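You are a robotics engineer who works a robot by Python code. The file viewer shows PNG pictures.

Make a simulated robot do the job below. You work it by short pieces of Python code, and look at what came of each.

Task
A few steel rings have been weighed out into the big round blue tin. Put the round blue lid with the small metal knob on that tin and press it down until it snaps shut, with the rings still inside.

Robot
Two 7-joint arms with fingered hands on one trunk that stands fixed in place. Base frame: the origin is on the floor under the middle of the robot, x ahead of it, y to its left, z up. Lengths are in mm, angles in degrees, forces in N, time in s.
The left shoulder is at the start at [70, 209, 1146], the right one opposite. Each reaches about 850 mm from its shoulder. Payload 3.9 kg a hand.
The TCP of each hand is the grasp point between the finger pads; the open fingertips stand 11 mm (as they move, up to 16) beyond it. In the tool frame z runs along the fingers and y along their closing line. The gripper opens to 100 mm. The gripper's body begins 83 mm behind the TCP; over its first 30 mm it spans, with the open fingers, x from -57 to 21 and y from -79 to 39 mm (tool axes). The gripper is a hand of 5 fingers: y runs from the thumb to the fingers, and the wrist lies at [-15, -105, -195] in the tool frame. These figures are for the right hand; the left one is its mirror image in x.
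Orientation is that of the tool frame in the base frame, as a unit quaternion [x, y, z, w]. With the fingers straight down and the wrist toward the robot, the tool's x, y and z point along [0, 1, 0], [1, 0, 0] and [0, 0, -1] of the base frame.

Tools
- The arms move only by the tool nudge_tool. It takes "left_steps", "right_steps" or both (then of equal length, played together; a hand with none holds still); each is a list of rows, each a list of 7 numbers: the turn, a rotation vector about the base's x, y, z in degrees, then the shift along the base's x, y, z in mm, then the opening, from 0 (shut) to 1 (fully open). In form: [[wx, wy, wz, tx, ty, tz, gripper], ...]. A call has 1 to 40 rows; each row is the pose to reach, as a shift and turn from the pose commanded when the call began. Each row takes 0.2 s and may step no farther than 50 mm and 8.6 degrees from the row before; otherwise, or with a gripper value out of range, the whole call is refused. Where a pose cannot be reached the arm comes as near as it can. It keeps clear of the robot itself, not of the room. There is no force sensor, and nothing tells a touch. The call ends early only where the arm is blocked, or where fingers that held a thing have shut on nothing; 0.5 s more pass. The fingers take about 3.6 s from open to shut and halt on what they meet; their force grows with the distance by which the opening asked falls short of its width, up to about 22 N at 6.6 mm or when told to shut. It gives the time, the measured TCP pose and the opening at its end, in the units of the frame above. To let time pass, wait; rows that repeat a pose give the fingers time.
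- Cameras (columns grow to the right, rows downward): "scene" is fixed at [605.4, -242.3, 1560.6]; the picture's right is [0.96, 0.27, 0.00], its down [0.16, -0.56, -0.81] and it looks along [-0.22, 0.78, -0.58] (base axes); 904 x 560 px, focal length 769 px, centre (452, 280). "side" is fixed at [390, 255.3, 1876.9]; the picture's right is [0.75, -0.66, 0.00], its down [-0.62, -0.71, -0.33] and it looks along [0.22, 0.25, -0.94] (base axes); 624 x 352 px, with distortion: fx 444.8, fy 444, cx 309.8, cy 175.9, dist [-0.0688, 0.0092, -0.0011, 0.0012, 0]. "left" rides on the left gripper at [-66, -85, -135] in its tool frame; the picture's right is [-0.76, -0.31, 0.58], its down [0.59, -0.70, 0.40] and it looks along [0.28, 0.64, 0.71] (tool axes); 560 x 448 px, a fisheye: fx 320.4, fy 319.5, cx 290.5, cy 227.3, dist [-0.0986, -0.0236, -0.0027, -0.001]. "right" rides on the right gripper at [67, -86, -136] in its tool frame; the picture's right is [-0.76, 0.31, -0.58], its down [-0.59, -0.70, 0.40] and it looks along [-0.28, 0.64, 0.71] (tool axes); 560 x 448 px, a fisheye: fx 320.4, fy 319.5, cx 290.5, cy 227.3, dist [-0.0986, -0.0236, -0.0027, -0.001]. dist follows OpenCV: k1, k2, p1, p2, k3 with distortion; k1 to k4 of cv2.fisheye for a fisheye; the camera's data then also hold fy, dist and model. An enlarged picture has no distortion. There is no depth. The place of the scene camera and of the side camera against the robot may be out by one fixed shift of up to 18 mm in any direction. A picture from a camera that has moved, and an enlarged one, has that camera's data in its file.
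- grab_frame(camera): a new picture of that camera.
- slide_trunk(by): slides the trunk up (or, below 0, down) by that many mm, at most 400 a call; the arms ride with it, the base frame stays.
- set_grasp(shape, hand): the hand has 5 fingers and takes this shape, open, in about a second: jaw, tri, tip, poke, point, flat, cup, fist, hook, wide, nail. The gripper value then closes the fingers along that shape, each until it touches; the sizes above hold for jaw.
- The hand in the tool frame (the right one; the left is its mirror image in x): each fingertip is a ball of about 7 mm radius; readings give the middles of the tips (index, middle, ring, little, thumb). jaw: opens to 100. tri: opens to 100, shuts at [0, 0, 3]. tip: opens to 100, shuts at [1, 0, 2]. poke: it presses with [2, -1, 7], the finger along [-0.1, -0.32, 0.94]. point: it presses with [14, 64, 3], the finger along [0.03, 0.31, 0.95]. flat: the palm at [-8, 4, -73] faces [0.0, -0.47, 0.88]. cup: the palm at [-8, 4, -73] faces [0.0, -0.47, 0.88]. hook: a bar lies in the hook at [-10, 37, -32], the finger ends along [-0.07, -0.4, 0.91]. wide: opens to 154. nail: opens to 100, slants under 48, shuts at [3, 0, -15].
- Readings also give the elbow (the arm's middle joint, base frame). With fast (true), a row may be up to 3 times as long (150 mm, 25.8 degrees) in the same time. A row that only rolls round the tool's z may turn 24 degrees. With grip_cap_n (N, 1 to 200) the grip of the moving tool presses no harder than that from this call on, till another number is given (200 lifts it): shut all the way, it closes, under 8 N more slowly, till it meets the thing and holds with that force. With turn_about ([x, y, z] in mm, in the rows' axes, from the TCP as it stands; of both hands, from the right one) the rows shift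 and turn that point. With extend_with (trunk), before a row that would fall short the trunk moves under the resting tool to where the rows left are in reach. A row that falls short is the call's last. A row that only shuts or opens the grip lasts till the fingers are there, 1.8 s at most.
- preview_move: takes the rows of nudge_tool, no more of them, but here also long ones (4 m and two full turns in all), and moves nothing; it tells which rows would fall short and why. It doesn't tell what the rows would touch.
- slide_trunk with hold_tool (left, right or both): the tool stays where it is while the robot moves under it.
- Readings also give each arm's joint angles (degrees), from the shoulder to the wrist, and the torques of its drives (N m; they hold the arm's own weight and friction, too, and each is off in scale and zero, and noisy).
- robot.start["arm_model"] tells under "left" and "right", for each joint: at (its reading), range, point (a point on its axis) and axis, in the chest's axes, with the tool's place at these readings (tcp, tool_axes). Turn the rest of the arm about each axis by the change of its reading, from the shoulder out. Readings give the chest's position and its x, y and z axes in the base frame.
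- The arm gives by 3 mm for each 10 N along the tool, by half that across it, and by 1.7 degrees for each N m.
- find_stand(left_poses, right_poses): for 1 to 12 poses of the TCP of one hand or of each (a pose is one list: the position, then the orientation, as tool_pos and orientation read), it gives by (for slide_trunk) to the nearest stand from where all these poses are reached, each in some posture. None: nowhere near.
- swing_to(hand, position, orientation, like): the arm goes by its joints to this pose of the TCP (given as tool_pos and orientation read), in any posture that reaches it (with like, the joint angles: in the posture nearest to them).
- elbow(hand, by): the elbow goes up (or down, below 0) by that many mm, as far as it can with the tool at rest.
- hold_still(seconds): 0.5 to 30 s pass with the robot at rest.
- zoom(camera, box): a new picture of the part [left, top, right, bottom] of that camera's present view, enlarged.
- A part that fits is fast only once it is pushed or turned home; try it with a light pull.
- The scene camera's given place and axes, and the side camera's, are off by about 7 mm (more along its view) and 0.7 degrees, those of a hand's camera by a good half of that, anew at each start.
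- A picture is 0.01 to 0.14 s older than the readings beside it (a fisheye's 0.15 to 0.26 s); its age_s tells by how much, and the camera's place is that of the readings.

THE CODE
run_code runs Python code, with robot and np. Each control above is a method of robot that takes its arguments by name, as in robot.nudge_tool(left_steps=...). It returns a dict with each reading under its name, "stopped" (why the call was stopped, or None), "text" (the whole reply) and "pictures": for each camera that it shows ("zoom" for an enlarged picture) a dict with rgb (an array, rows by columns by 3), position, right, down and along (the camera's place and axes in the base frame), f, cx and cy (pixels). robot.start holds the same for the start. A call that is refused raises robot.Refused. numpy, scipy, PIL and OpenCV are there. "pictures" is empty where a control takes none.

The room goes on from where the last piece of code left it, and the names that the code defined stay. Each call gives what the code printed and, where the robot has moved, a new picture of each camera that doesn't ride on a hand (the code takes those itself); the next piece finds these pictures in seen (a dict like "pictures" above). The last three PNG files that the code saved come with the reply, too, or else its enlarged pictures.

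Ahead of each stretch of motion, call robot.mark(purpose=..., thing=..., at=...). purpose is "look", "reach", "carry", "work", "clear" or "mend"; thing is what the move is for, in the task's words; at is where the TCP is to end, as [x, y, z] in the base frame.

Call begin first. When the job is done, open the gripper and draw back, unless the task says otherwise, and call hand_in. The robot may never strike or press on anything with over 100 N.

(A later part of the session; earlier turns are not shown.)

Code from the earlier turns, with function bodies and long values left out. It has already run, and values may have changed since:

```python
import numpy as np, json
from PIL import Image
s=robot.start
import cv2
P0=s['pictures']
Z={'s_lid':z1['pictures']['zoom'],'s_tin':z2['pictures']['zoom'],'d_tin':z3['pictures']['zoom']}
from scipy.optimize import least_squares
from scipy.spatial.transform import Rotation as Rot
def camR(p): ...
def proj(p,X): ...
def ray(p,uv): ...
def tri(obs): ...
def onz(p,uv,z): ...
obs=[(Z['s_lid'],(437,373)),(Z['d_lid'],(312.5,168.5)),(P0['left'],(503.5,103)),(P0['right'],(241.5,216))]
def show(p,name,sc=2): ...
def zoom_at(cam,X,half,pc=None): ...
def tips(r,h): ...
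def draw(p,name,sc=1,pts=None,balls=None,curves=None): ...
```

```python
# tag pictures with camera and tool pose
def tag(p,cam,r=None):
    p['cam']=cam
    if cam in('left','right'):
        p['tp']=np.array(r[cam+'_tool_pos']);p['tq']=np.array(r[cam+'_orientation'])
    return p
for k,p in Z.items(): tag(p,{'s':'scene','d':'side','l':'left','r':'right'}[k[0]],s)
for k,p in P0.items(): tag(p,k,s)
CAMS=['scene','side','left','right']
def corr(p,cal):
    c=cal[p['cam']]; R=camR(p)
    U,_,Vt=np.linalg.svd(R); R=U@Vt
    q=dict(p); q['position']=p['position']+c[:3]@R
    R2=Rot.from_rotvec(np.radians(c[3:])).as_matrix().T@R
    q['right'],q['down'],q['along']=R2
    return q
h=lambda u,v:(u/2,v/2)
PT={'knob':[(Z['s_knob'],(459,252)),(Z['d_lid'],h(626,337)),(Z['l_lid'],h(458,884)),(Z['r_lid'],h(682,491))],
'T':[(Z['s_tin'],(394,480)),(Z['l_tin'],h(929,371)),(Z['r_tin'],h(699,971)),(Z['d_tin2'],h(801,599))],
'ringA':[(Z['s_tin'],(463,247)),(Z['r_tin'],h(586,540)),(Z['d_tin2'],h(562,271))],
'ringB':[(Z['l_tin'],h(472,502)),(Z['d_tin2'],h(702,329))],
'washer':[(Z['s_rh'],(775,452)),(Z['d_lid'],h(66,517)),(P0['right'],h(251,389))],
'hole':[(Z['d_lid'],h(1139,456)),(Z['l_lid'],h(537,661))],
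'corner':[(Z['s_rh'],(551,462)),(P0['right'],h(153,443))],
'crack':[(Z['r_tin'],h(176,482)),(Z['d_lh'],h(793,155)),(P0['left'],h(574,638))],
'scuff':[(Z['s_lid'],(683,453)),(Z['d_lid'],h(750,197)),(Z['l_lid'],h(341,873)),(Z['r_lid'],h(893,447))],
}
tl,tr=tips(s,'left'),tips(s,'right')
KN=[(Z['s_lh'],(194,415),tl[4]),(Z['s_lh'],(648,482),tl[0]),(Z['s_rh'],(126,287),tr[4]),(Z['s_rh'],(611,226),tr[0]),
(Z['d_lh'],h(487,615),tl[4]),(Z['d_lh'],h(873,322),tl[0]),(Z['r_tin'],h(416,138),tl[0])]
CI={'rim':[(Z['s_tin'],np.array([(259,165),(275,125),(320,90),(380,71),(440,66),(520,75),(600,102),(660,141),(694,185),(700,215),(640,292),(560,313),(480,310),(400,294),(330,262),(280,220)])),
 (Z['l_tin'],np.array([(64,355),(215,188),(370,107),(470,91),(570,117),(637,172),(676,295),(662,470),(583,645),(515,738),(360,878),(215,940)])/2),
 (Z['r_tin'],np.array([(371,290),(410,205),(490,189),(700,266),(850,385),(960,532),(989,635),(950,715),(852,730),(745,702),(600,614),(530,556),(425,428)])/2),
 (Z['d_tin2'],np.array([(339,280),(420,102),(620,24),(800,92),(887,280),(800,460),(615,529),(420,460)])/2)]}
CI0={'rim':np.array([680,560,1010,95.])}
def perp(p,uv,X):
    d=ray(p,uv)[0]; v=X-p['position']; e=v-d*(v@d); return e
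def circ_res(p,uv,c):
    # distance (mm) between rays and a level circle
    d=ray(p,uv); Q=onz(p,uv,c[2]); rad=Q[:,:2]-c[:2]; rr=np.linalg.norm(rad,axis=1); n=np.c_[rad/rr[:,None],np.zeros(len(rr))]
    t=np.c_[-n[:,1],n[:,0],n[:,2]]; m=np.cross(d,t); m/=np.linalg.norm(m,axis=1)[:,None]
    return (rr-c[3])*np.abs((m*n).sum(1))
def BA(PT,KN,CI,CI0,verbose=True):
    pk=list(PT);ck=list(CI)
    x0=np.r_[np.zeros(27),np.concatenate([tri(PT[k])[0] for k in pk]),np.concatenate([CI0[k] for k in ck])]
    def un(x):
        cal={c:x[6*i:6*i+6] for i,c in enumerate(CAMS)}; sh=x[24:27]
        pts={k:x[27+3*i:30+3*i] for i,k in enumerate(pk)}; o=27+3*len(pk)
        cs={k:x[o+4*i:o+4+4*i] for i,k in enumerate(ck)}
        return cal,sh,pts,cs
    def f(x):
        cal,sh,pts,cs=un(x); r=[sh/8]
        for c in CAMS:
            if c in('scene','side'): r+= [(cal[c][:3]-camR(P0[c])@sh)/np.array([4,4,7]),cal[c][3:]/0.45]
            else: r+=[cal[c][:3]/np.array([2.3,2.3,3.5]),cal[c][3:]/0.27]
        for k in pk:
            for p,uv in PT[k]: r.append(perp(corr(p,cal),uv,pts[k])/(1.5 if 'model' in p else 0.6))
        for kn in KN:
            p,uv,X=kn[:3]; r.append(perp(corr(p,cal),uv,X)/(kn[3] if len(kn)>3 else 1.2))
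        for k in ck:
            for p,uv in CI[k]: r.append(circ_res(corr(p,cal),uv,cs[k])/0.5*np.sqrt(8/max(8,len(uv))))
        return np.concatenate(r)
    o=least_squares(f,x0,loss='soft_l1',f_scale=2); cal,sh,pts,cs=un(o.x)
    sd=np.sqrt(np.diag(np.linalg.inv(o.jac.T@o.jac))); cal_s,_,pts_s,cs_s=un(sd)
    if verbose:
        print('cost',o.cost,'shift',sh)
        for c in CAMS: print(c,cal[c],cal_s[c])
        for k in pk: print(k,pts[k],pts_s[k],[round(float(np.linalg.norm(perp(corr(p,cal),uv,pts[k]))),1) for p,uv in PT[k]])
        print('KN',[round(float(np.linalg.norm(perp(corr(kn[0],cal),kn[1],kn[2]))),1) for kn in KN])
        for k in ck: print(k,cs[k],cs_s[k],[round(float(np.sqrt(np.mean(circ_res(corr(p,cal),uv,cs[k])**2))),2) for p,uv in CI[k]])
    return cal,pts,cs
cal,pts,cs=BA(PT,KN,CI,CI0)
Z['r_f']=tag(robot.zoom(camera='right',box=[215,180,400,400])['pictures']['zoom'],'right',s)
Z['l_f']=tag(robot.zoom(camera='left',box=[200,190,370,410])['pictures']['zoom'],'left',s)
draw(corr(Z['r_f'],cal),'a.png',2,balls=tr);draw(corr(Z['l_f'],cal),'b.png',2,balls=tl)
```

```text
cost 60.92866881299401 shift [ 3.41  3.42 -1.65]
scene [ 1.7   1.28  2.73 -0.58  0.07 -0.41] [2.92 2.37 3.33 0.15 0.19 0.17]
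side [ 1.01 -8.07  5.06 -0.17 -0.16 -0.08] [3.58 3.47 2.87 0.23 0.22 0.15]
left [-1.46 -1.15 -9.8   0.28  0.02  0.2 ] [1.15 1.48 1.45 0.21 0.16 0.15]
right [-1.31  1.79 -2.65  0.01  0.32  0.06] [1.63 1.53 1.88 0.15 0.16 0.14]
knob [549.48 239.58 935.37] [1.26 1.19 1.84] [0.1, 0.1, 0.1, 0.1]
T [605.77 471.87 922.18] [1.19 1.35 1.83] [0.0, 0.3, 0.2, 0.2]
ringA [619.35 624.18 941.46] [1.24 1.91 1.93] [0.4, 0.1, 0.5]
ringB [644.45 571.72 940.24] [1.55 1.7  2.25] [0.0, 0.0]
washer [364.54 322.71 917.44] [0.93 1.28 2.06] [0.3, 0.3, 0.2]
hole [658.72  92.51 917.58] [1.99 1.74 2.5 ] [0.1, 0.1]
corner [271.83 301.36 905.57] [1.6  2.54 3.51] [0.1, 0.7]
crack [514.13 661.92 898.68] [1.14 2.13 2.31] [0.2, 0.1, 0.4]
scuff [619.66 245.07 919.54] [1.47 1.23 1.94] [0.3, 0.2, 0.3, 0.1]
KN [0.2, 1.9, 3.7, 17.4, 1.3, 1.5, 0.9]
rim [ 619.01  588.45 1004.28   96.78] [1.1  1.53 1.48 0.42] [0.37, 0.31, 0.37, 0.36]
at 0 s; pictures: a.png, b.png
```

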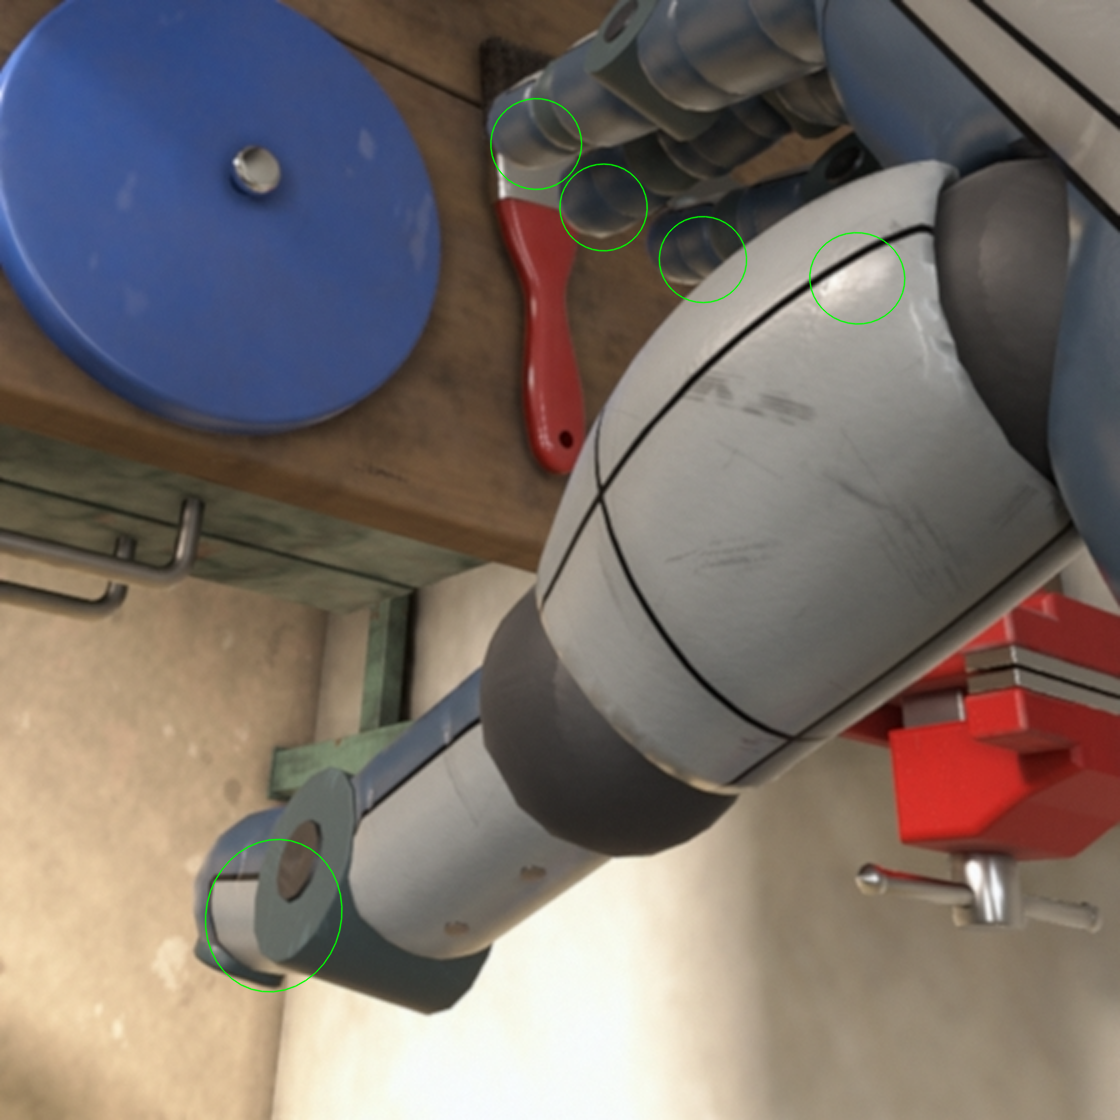

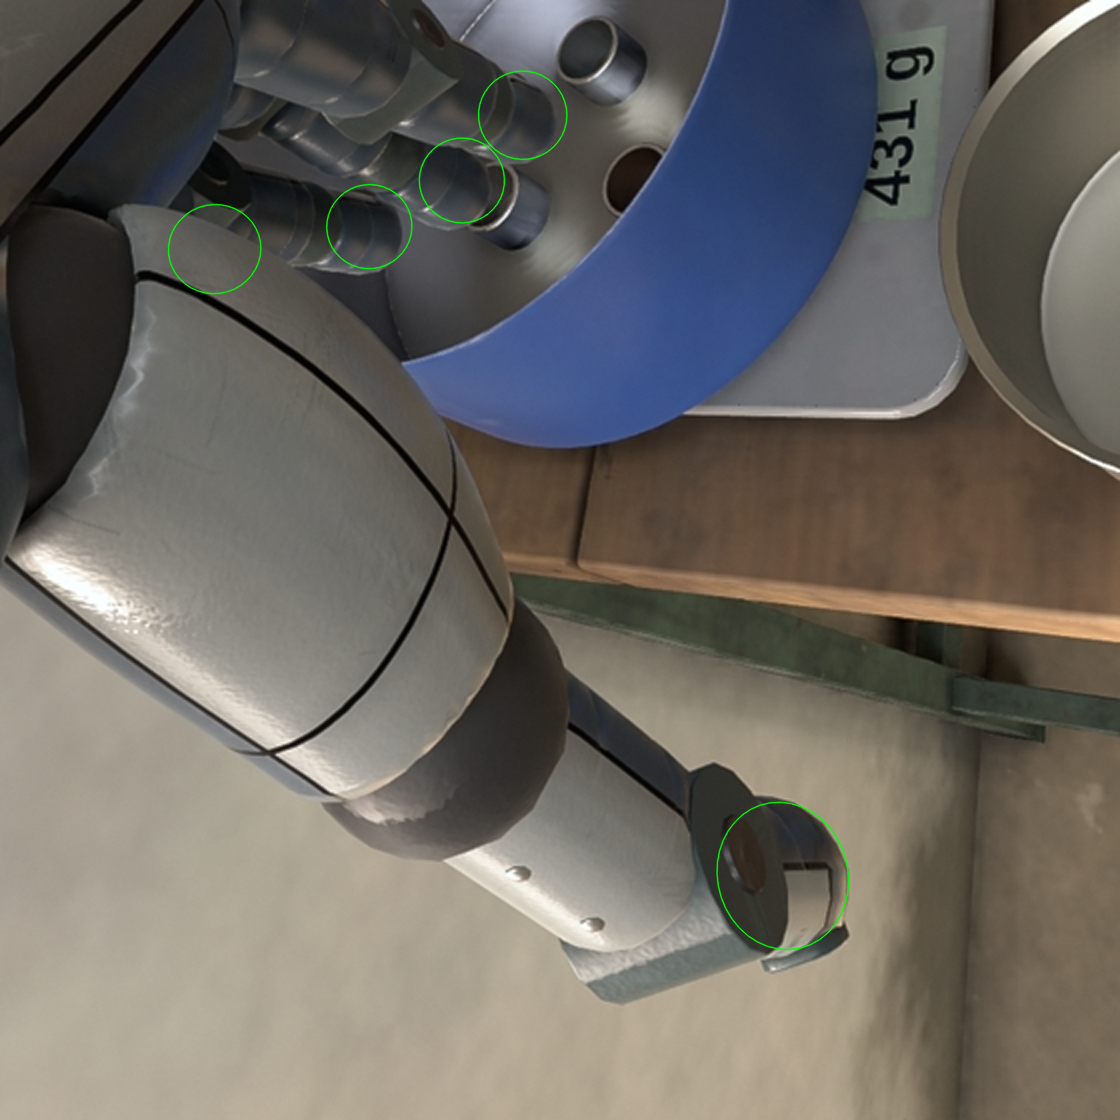

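```python
KN[3]=(Z['s_rh'],(611,226),tr[3],1.5)
KN+=[(Z['r_f'],h(531,122),tr[0],0.8),(Z['r_f'],h(603,191),tr[1],0.8),(Z['r_f'],h(692,243),tr[2],0.8),(Z['r_f'],h(262,888),tr[4],0.8),
(Z['l_f'],h(517,117),tl[0],0.8),(Z['l_f'],h(460,190),tl[1],0.8),(Z['l_f'],h(362,231),tl[2],0.8),(Z['l_f'],h(783,872),tl[4],0.8)]
cal,pts,cs=BA(PT,KN,CI,CI0)
def circle(c,n=120):
    t=np.linspace(0,2*np.pi,n,endpoint=False); return np.c_[c[0]+c[3]*np.cos(t),c[1]+c[3]*np.sin(t),np.full(n,c[2])]
k=pts['knob']
cv=[circle([k[0],k[1],k[2]-20,99]),circle([k[0],k[1],k[2]-34,99]),circle([k[0],k[1],k[2]-4,10.5],30),circle([k[0],k[1],k[2]-15,7],30)]
draw(corr(Z['r_lid'],cal),'a.png',2,curves=cv);draw(corr(Z['l_lid'],cal),'b.png',2,curves=cv);draw(corr(Z['d_lid'],cal),'c.png',2,curves=cv)
```

```text
cost 27.082654484151874 shift [ 5.27  1.78 -1.6 ]
scene [ 4.1   4.16 -1.02 -0.46 -0.07 -0.38] [2.35 1.96 2.26 0.14 0.15 0.15]
side [ 2.34 -8.42  2.38 -0.19 -0.17 -0.12] [3.43 3.37 1.76 0.21 0.21 0.13]
left [-0.83 -1.74 -9.99  0.26  0.    0.21] [0.7  0.91 1.08 0.2  0.15 0.12]
right [-0.33  4.87 -2.93  0.13  0.3   0.08] [0.66 0.72 1.25 0.12 0.12 0.11]
knob [550.47 238.   934.08] [0.96 0.73 1.33] [0.2, 0.1, 0.2, 0.1]
T [606.66 471.17 921.19] [0.94 0.9  1.34] [0.0, 0.3, 0.2, 0.2]
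ringA [620.09 623.93 940.79] [1.03 1.36 1.51] [0.5, 0.1, 0.6]
ringB [645.39 571.34 939.43] [1.34 1.17 1.93] [0.0, 0.0]
washer [364.73 321.33 916.45] [0.78 0.94 1.7 ] [0.2, 0.2, 0.3]
hole [660.17  90.34 916.12] [1.63 1.27 2.19] [0.1, 0.1]
corner [271.95 299.48 905.09] [1.45 2.32 3.2 ] [0.2, 1.0]
crack [514.52 661.73 897.9 ] [1.03 1.58 1.93] [0.2, 0.1, 0.4]
scuff [620.87 243.57 918.23] [1.12 0.8  1.43] [0.2, 0.2, 0.3, 0.0]
KN [0.3, 1.1, 1.5, 3.0, 1.9, 1.0, 1.8, 0.8, 0.9, 0.8, 0.4, 0.4, 1.1, 0.8, 0.9]
rim [ 619.9   588.16 1003.63   97.15] [0.86 0.94 1.05 0.27] [0.32, 0.31, 0.34, 0.36]
at 0 s; pictures: a.png, b.png, c.png
```

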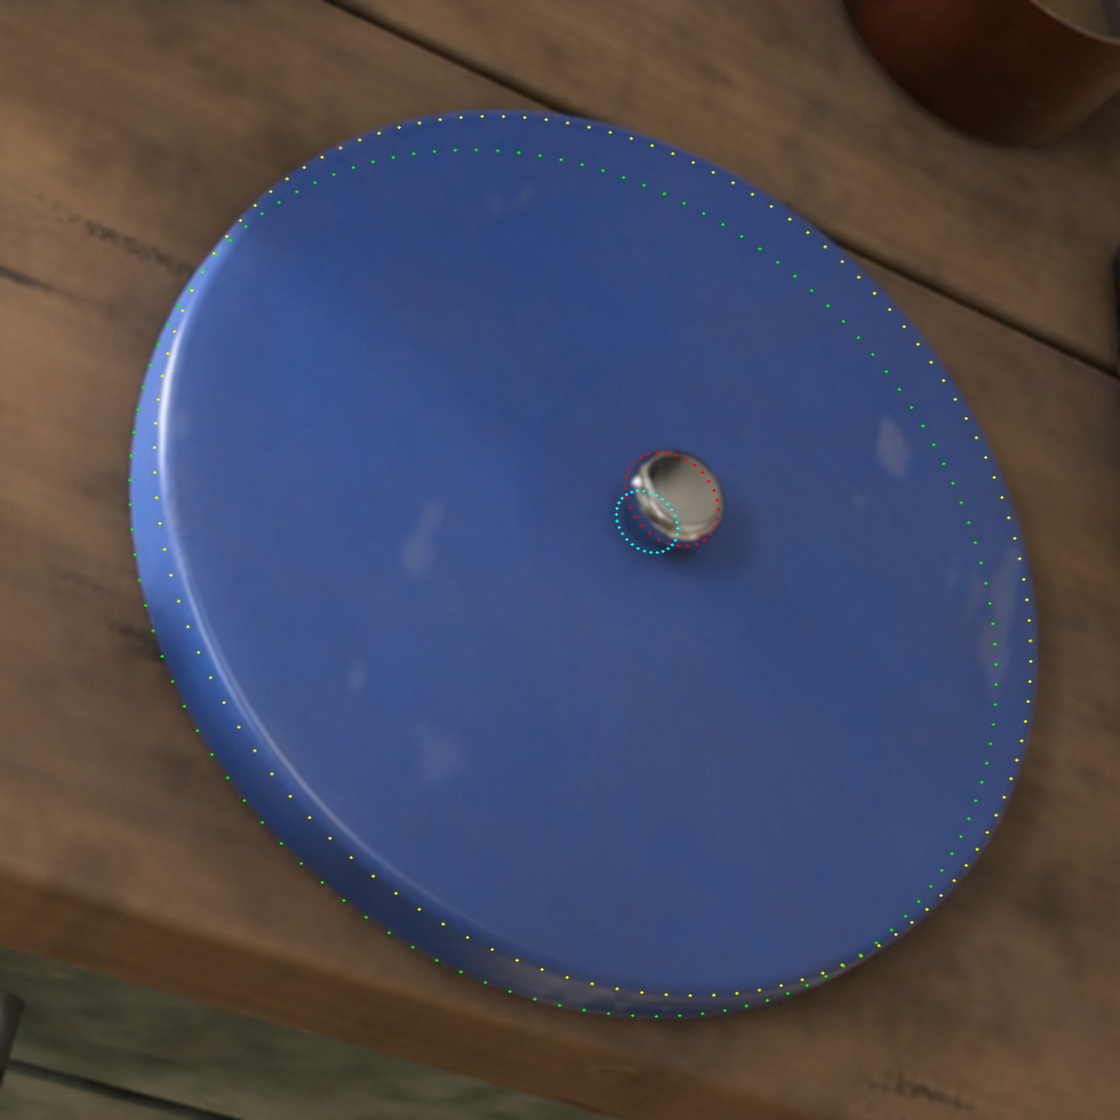

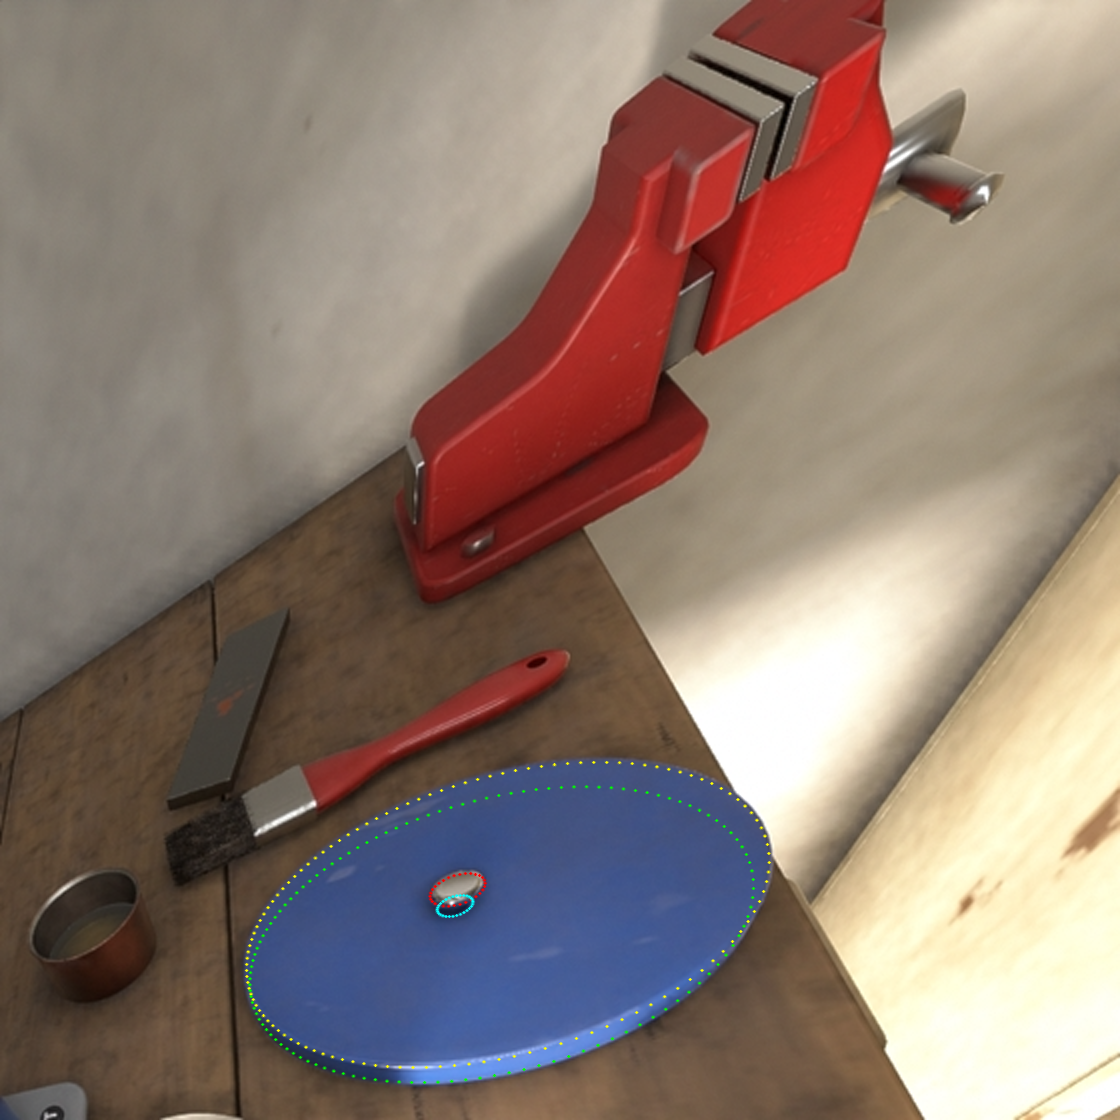

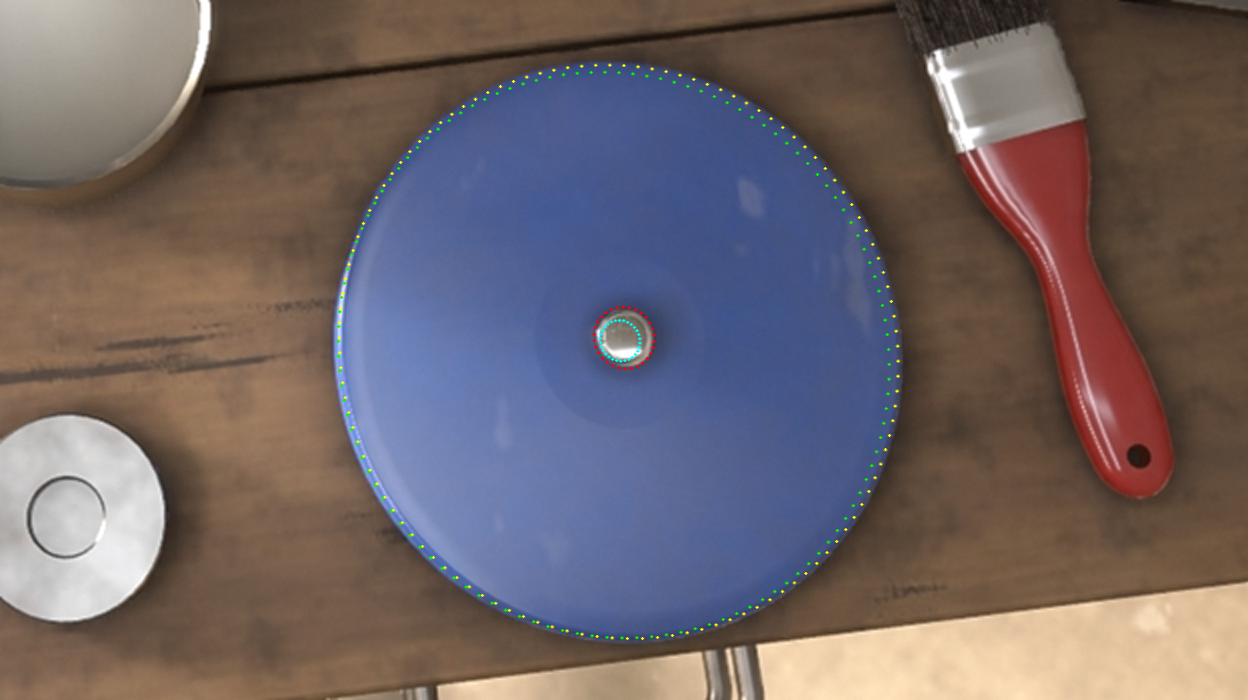

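```python
Z['l_knob']=tag(robot.zoom(camera='left',box=[484,85,524,125])['pictures']['zoom'],'left',s)
Z['r_knob']=tag(robot.zoom(camera='right',box=[221,197,261,237])['pictures']['zoom'],'right',s)
k=pts['knob']
cv=[circle([k[0],k[1],k[2],7],24),circle([k[0],k[1],k[2]-3,10.1],30),circle([k[0],k[1],k[2]-13,6.5],24)]
draw(corr(Z['l_knob'],cal),'a.png',2,curves=cv);draw(corr(Z['r_knob'],cal),'b.png',2,curves=cv);draw(corr(Z['s_knob'],cal),'c.png',1.5,curves=cv)
C={c:corr(P0[c],cal) for c in CAMS}
print('drawer corner',tri([(C['scene'],(653,18)),(C['side'],(228,38)),(C['left'],h(51,380))]))
print('table back corner',onz(C['side'],[(232,82),(552,50)],900))
print('pot',tri([(C['scene'],(494,336)),(C['side'],(275,233)),(C['left'],h(856,478)),(C['right'],h(340,226))]))
print('cup',tri([(C['scene'],(712,440)),(C['side'],(391,188)),(C['left'],h(745,170)),(C['right'],h(578,295))]))
print('oil cap',tri([(C['side'],(397,39)),(C['left'],h(382,132)),(C['right'],h(685,103))]))
print('scuff2',tri([(corr(Z['s_lid'],cal),(257,360)),(corr(Z['r_lid'],cal),h(418,555)),(corr(Z['d_lid'],cal),h(504,434)),(corr(Z['l_lid'],cal),h(545,953))]))
```

```text
drawer corner (array([ 586.07,  702.23, 1269.11]), [np.float64(6.1), np.float64(13.6), np.float64(12.2)])
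table back corner [[ 636.09  834.97  900.  ]
 [1331.85  360.22  900.  ]]
pot (array([466.61, 453.67, 956.62]), [np.float64(1.3), np.float64(0.5), np.float64(0.6), np.float64(1.8)])
cup (array([722.82, 365.2 , 948.21]), [np.float64(0.2), np.float64(0.3), np.float64(0.5), np.float64(0.6)])
oil cap (array([ 895.13,  565.8 , 1118.6 ]), [np.float64(2.3), np.float64(1.1), np.float64(3.2)])
scuff2 (array([498.18, 241.6 , 917.59]), [np.float64(0.8), np.float64(0.6), np.float64(0.2), np.float64(0.6)])
at 0 s; pictures: a.png, b.png, c.png
```

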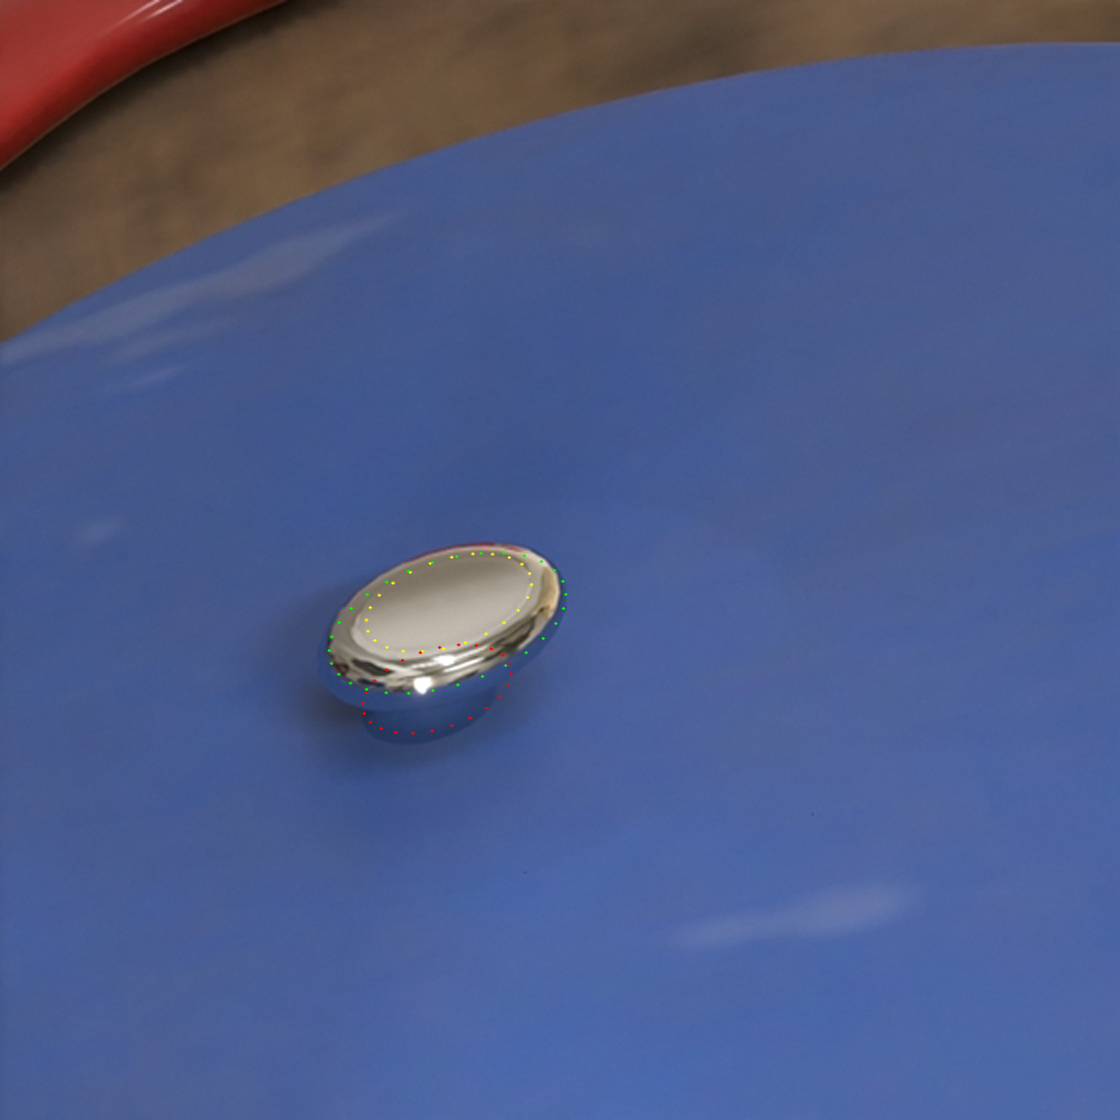

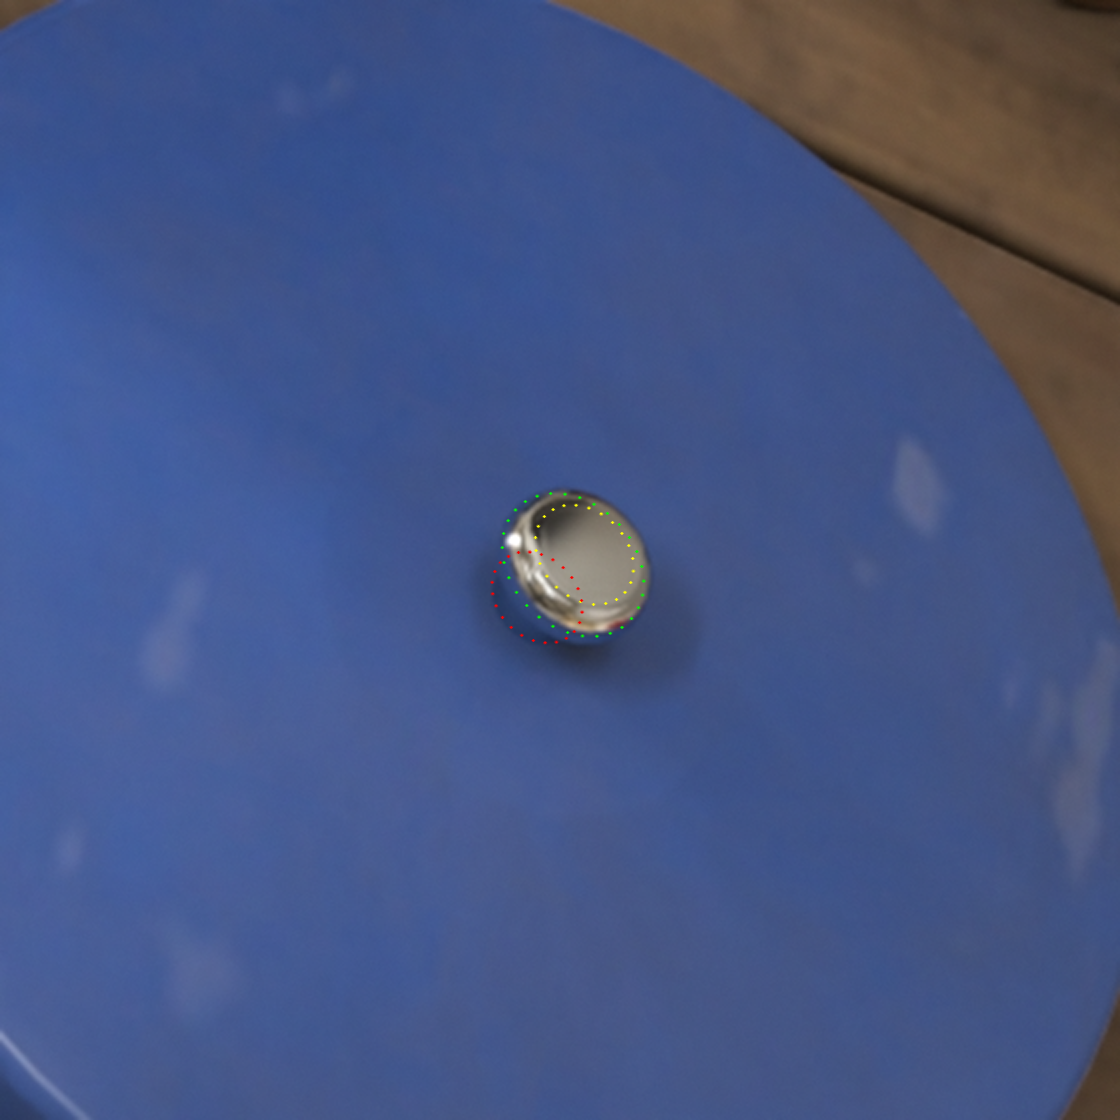

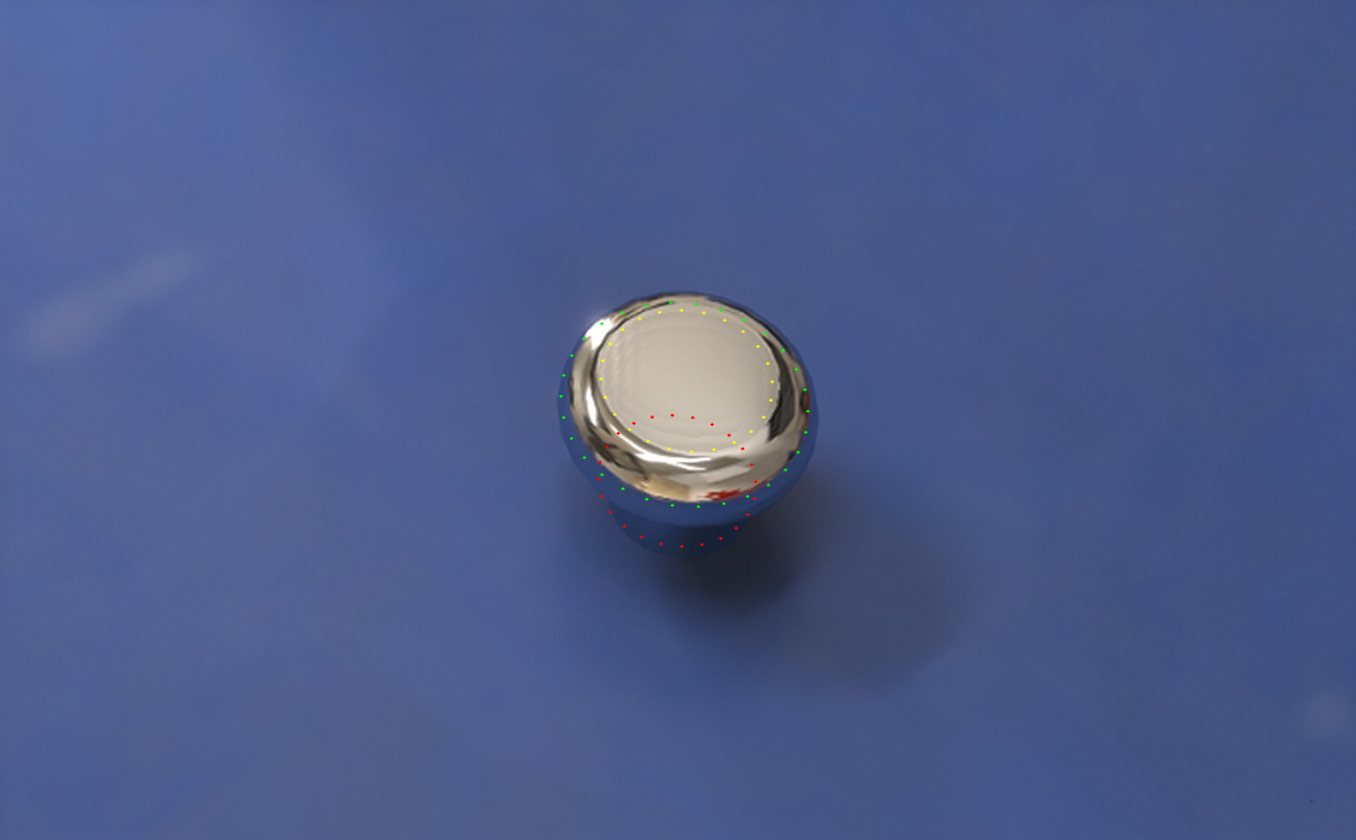

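```python
print('drawer corner',tri([(C['scene'],(653,18)),(C['side'],(228,38))]))
p0=np.array(s['left_tool_pos'])
for yaw1,yaw2 in [(0,0),(0,20),(-20,10),(-20,-20)]:
    way=[(yaw1,[550,238,1010]),(yaw1,[550,238,933]),(yaw1,[550,238,1060]),(yaw2,[620,588,1075]),(yaw2,[620,588,1010])]
    rows=[[0,0,y]+list(np.array(p)-p0)+[0.4] for y,p in way]
    r=robot.preview_move(left_steps=rows); print(yaw1,yaw2,r['text'])
```

```text
drawer corner (array([ 587.77,  679.23, 1282.1 ]), [np.float64(0.1), np.float64(0.1)])
0 0 every row is in reach
left fingertips at the last pose, as now bent (base frame): [[675.0, 581.0, 1009.0], [677.0, 598.0, 1005.0], [678.0, 615.0, 1009.0], [674.0, 630.0, 1030.0], [562.0, 587.0, 1006.0]]
0 20 every row is in reach
left fingertips at the last pose, as now bent (base frame): [[674.0, 601.0, 1009.0], [670.0, 617.0, 1005.0], [665.0, 634.0, 1009.0], [656.0, 646.0, 1030.0], [565.0, 568.0, 1006.0]]
-20 10 every row is in reach
left fingertips at the last pose, as now bent (base frame): [[675.0, 591.0, 1009.0], [674.0, 608.0, 1005.0], [672.0, 625.0, 1009.0], [666.0, 639.0, 1030.0], [563.0, 577.0, 1006.0]]
-20 -20 left hand would fall short: row 4, 5 (row 4: the arm is stretched; short by 12.0 mm and 0.0 degrees; another posture of the arm reaches the last pose; with extend_with the robot looks for a place from which the rows are in reach)
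left fingertips at the last pose, as now bent (base frame): [[670.0, 563.0, 1009.0], [677.0, 578.0, 1005.0], [684.0, 594.0, 1009.0], [685.0, 609.0, 1030.0], [565.0, 607.0, 1006.0]]
at 0 s; pictures: scene, side
```

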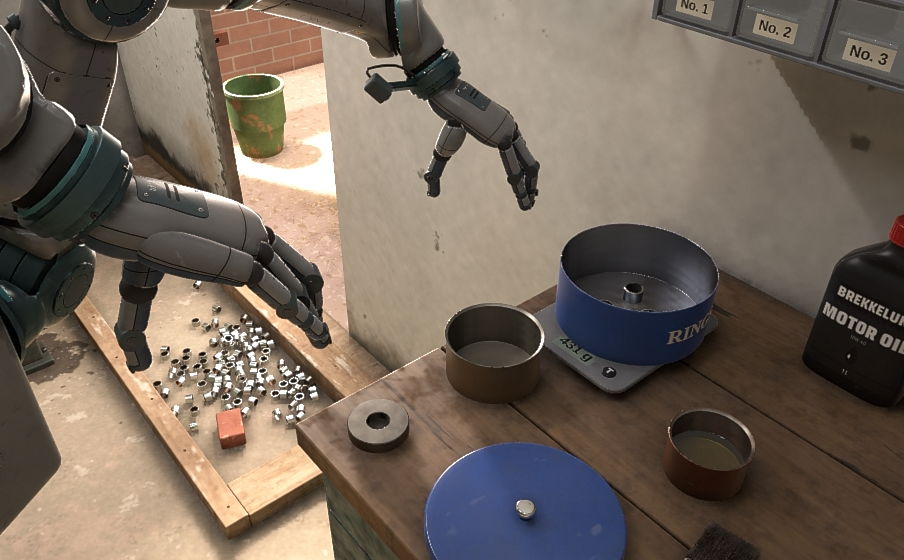

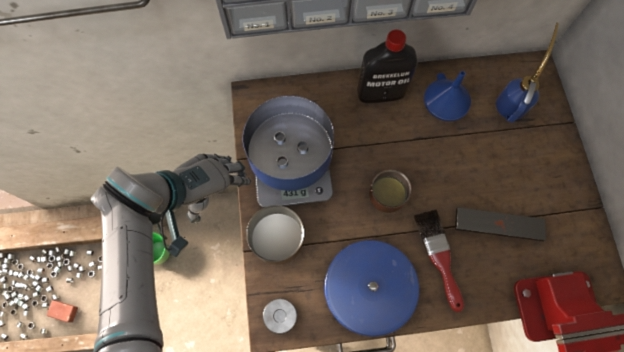

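```python
cmd={'p':np.array(s['left_tool_pos'],float),'R':Rot.from_quat([2**-.5,2**-.5,0,0]),'g':1.0}
RD=Rot.from_quat([2**-.5,2**-.5,0,0])
def yawR(y): return Rot.from_euler('z',y,degrees=True)*RD
def bez(ctrl,n=400):
    from math import comb
    t=np.linspace(0,1,n)[:,None]; m=len(ctrl)-1
    return sum(comb(m,i)*t**i*(1-t)**(m-i)*np.array(c,float) for i,c in enumerate(ctrl))
def plan(p,R=None,g=None,via=(),n=8,ease=True):
    R=cmd['R'] if R is None else R; g=cmd['g'] if g is None else g
    B=bez([cmd['p'],*via,p]); L=np.r_[0,np.cumsum(np.linalg.norm(np.diff(B,axis=0),axis=1))]
    w=(R*cmd['R'].inv()).as_rotvec(degrees=True); rows=[]
    for i in range(1,n+1):
        t=i/n; u=(1-np.cos(np.pi*t))/2 if ease else t
        q=np.array([np.interp(u*L[-1],L,B[:,j]) for j in range(3)]) if L[-1]>1e-6 else cmd['p']
        rows.append([float(x) for x in [*(w*u),*(q-cmd['p']),cmd['g']+(g-cmd['g'])*min(1,t*1.15)]])
    return rows,np.array(p,float),R,g
def rep(r):
    e=(Rot.from_quat(r['left_orientation'])*cmd['R'].inv()).as_rotvec(degrees=True)
    print('t',r['time'],'stopped',r['stopped'],'cmd',cmd['p'],'pos',r['left_tool_pos'],'rot err',e,'w',r['left_grip_width'])
    print(' tips',r['left_fingertips']);print(' q',r['left_joint angles'],'tau',r['left_joint torques'],'elbow',r['left_elbow'],'chest',r['chest position'],'right',r['right_tool_pos'])
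def go(*a,kw={},**k):
    global last
    rows,p,R,g=plan(*a,**k)
    r=robot.nudge_tool(left_steps=rows,**kw); cmd.update(p=p,R=R,g=g); last=r; rep(r)
    if r['stopped']: print(r['text'])
    return r
robot.mark(purpose='reach',thing='the small metal knob of the round blue lid',at=[550,238,933])
r=robot.set_grasp(shape='tri',hand='left'); rep(r)
r=go([550.5,238,968],g=0.45,via=[[548,275,1075]],n=13)
```

```text
t 0.9 stopped None cmd [ 423.2  538.3 1097.8] pos [423.1, 538.3, 1097.7] rot err [0.08 0.08 0.  ] w 99.8
 tips [[-9.3, 55.1, -0.3], [9.3, 57.2, 3.9], [24.3, -14.9, -33.9], [34.4, -14.3, -40.6], [0.9, -57.5, 3.1]]
 q [159.2, 5.8, -60.6, 100.1, -140.0, 66.5, 74.3] tau [9.45, -8.69, -2.42, -7.51, 0.59, 0.19, 0.05] elbow [183.2, 264.2, 1407.1] chest [-0.7, -0.2, 1147.3] right [353.3, 101.1, 1215.2]
t 4.0 stopped None cmd [550.5 238.  968. ] pos [550.4, 237.3, 967.9] rot err [0.08 0.08 0.  ] w 50.6
 tips [[-7.5, 33.0, 3.9], [9.4, 26.7, 2.7], [24.2, -17.1, -41.3], [32.6, -16.2, -48.9], [0.7, -28.5, 1.7]]
 q [155.7, -9.0, -11.8, 117.3, -102.1, 17.0, 96.0] tau [13.31, 0.55, -2.06, -6.01, 0.21, -0.04, 0.01] elbow [213.5, 171.8, 1390.7] chest [-0.8, -0.2, 1147.7] right [353.2, 101.1, 1215.2]
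at 4 s; pictures: scene, side
```

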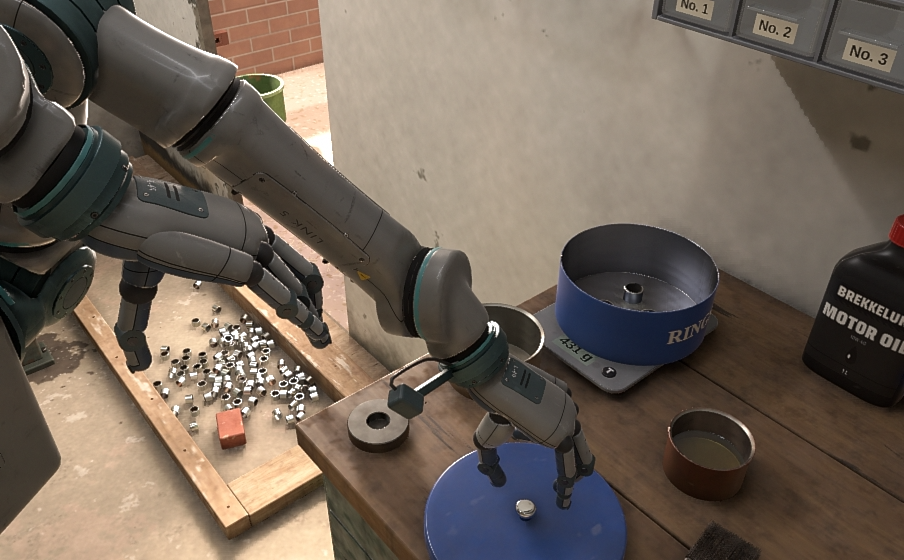

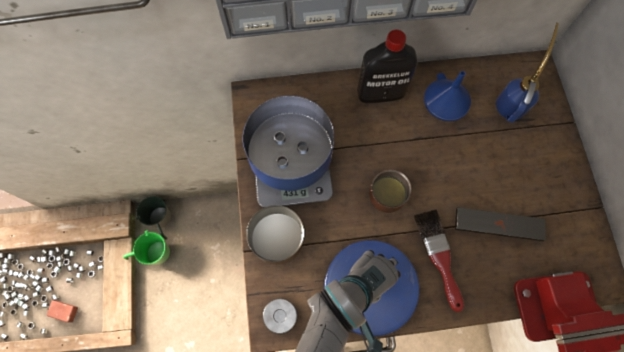

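```python
def grab(cam):
    r=robot.grab_frame(camera=cam); p=r['pictures'][cam]; p['cam']=cam; return p,r
def zm(cam,X,half,pc=None):
    if pc is None: pc=grab(cam)[0]
    p=zoom_at(cam,X,half,corr(pc,cal)); p['cam']=cam; return p
pl,r1=grab('left'); print(r1['text'])
st=r1 if 'left_fingertips' in r1 else last
t1=tips(st,'left'); print(t1)
Z['l1']=zm('left',[550,238,945],90,pl); Z['s1']=zm('scene',[550,238,955],60)
k=pts['knob']; cv=[circle([k[0],k[1],k[2],7.3],24),circle([k[0],k[1],k[2]-15,6],24),circle([k[0],k[1],916,99.5])]
draw(corr(pl,cal),'a.png',2,curves=cv,balls=t1[[0,1,4]]);draw(corr(Z['l1'],cal),'b.png',2,curves=cv,balls=t1[[0,1,4]]);draw(corr(Z['s1'],cal),'c.png',1.5,curves=cv,balls=t1[[0,1,4]])
```

```text
taken
[[ 583.39  229.81  963.94]
 [ 577.1   246.7   965.18]
 [ 533.36  261.44 1009.26]
 [ 534.27  269.83 1016.87]
 [ 521.9   238.    966.24]]
at 4 s; pictures: a.png, b.png, c.png
```

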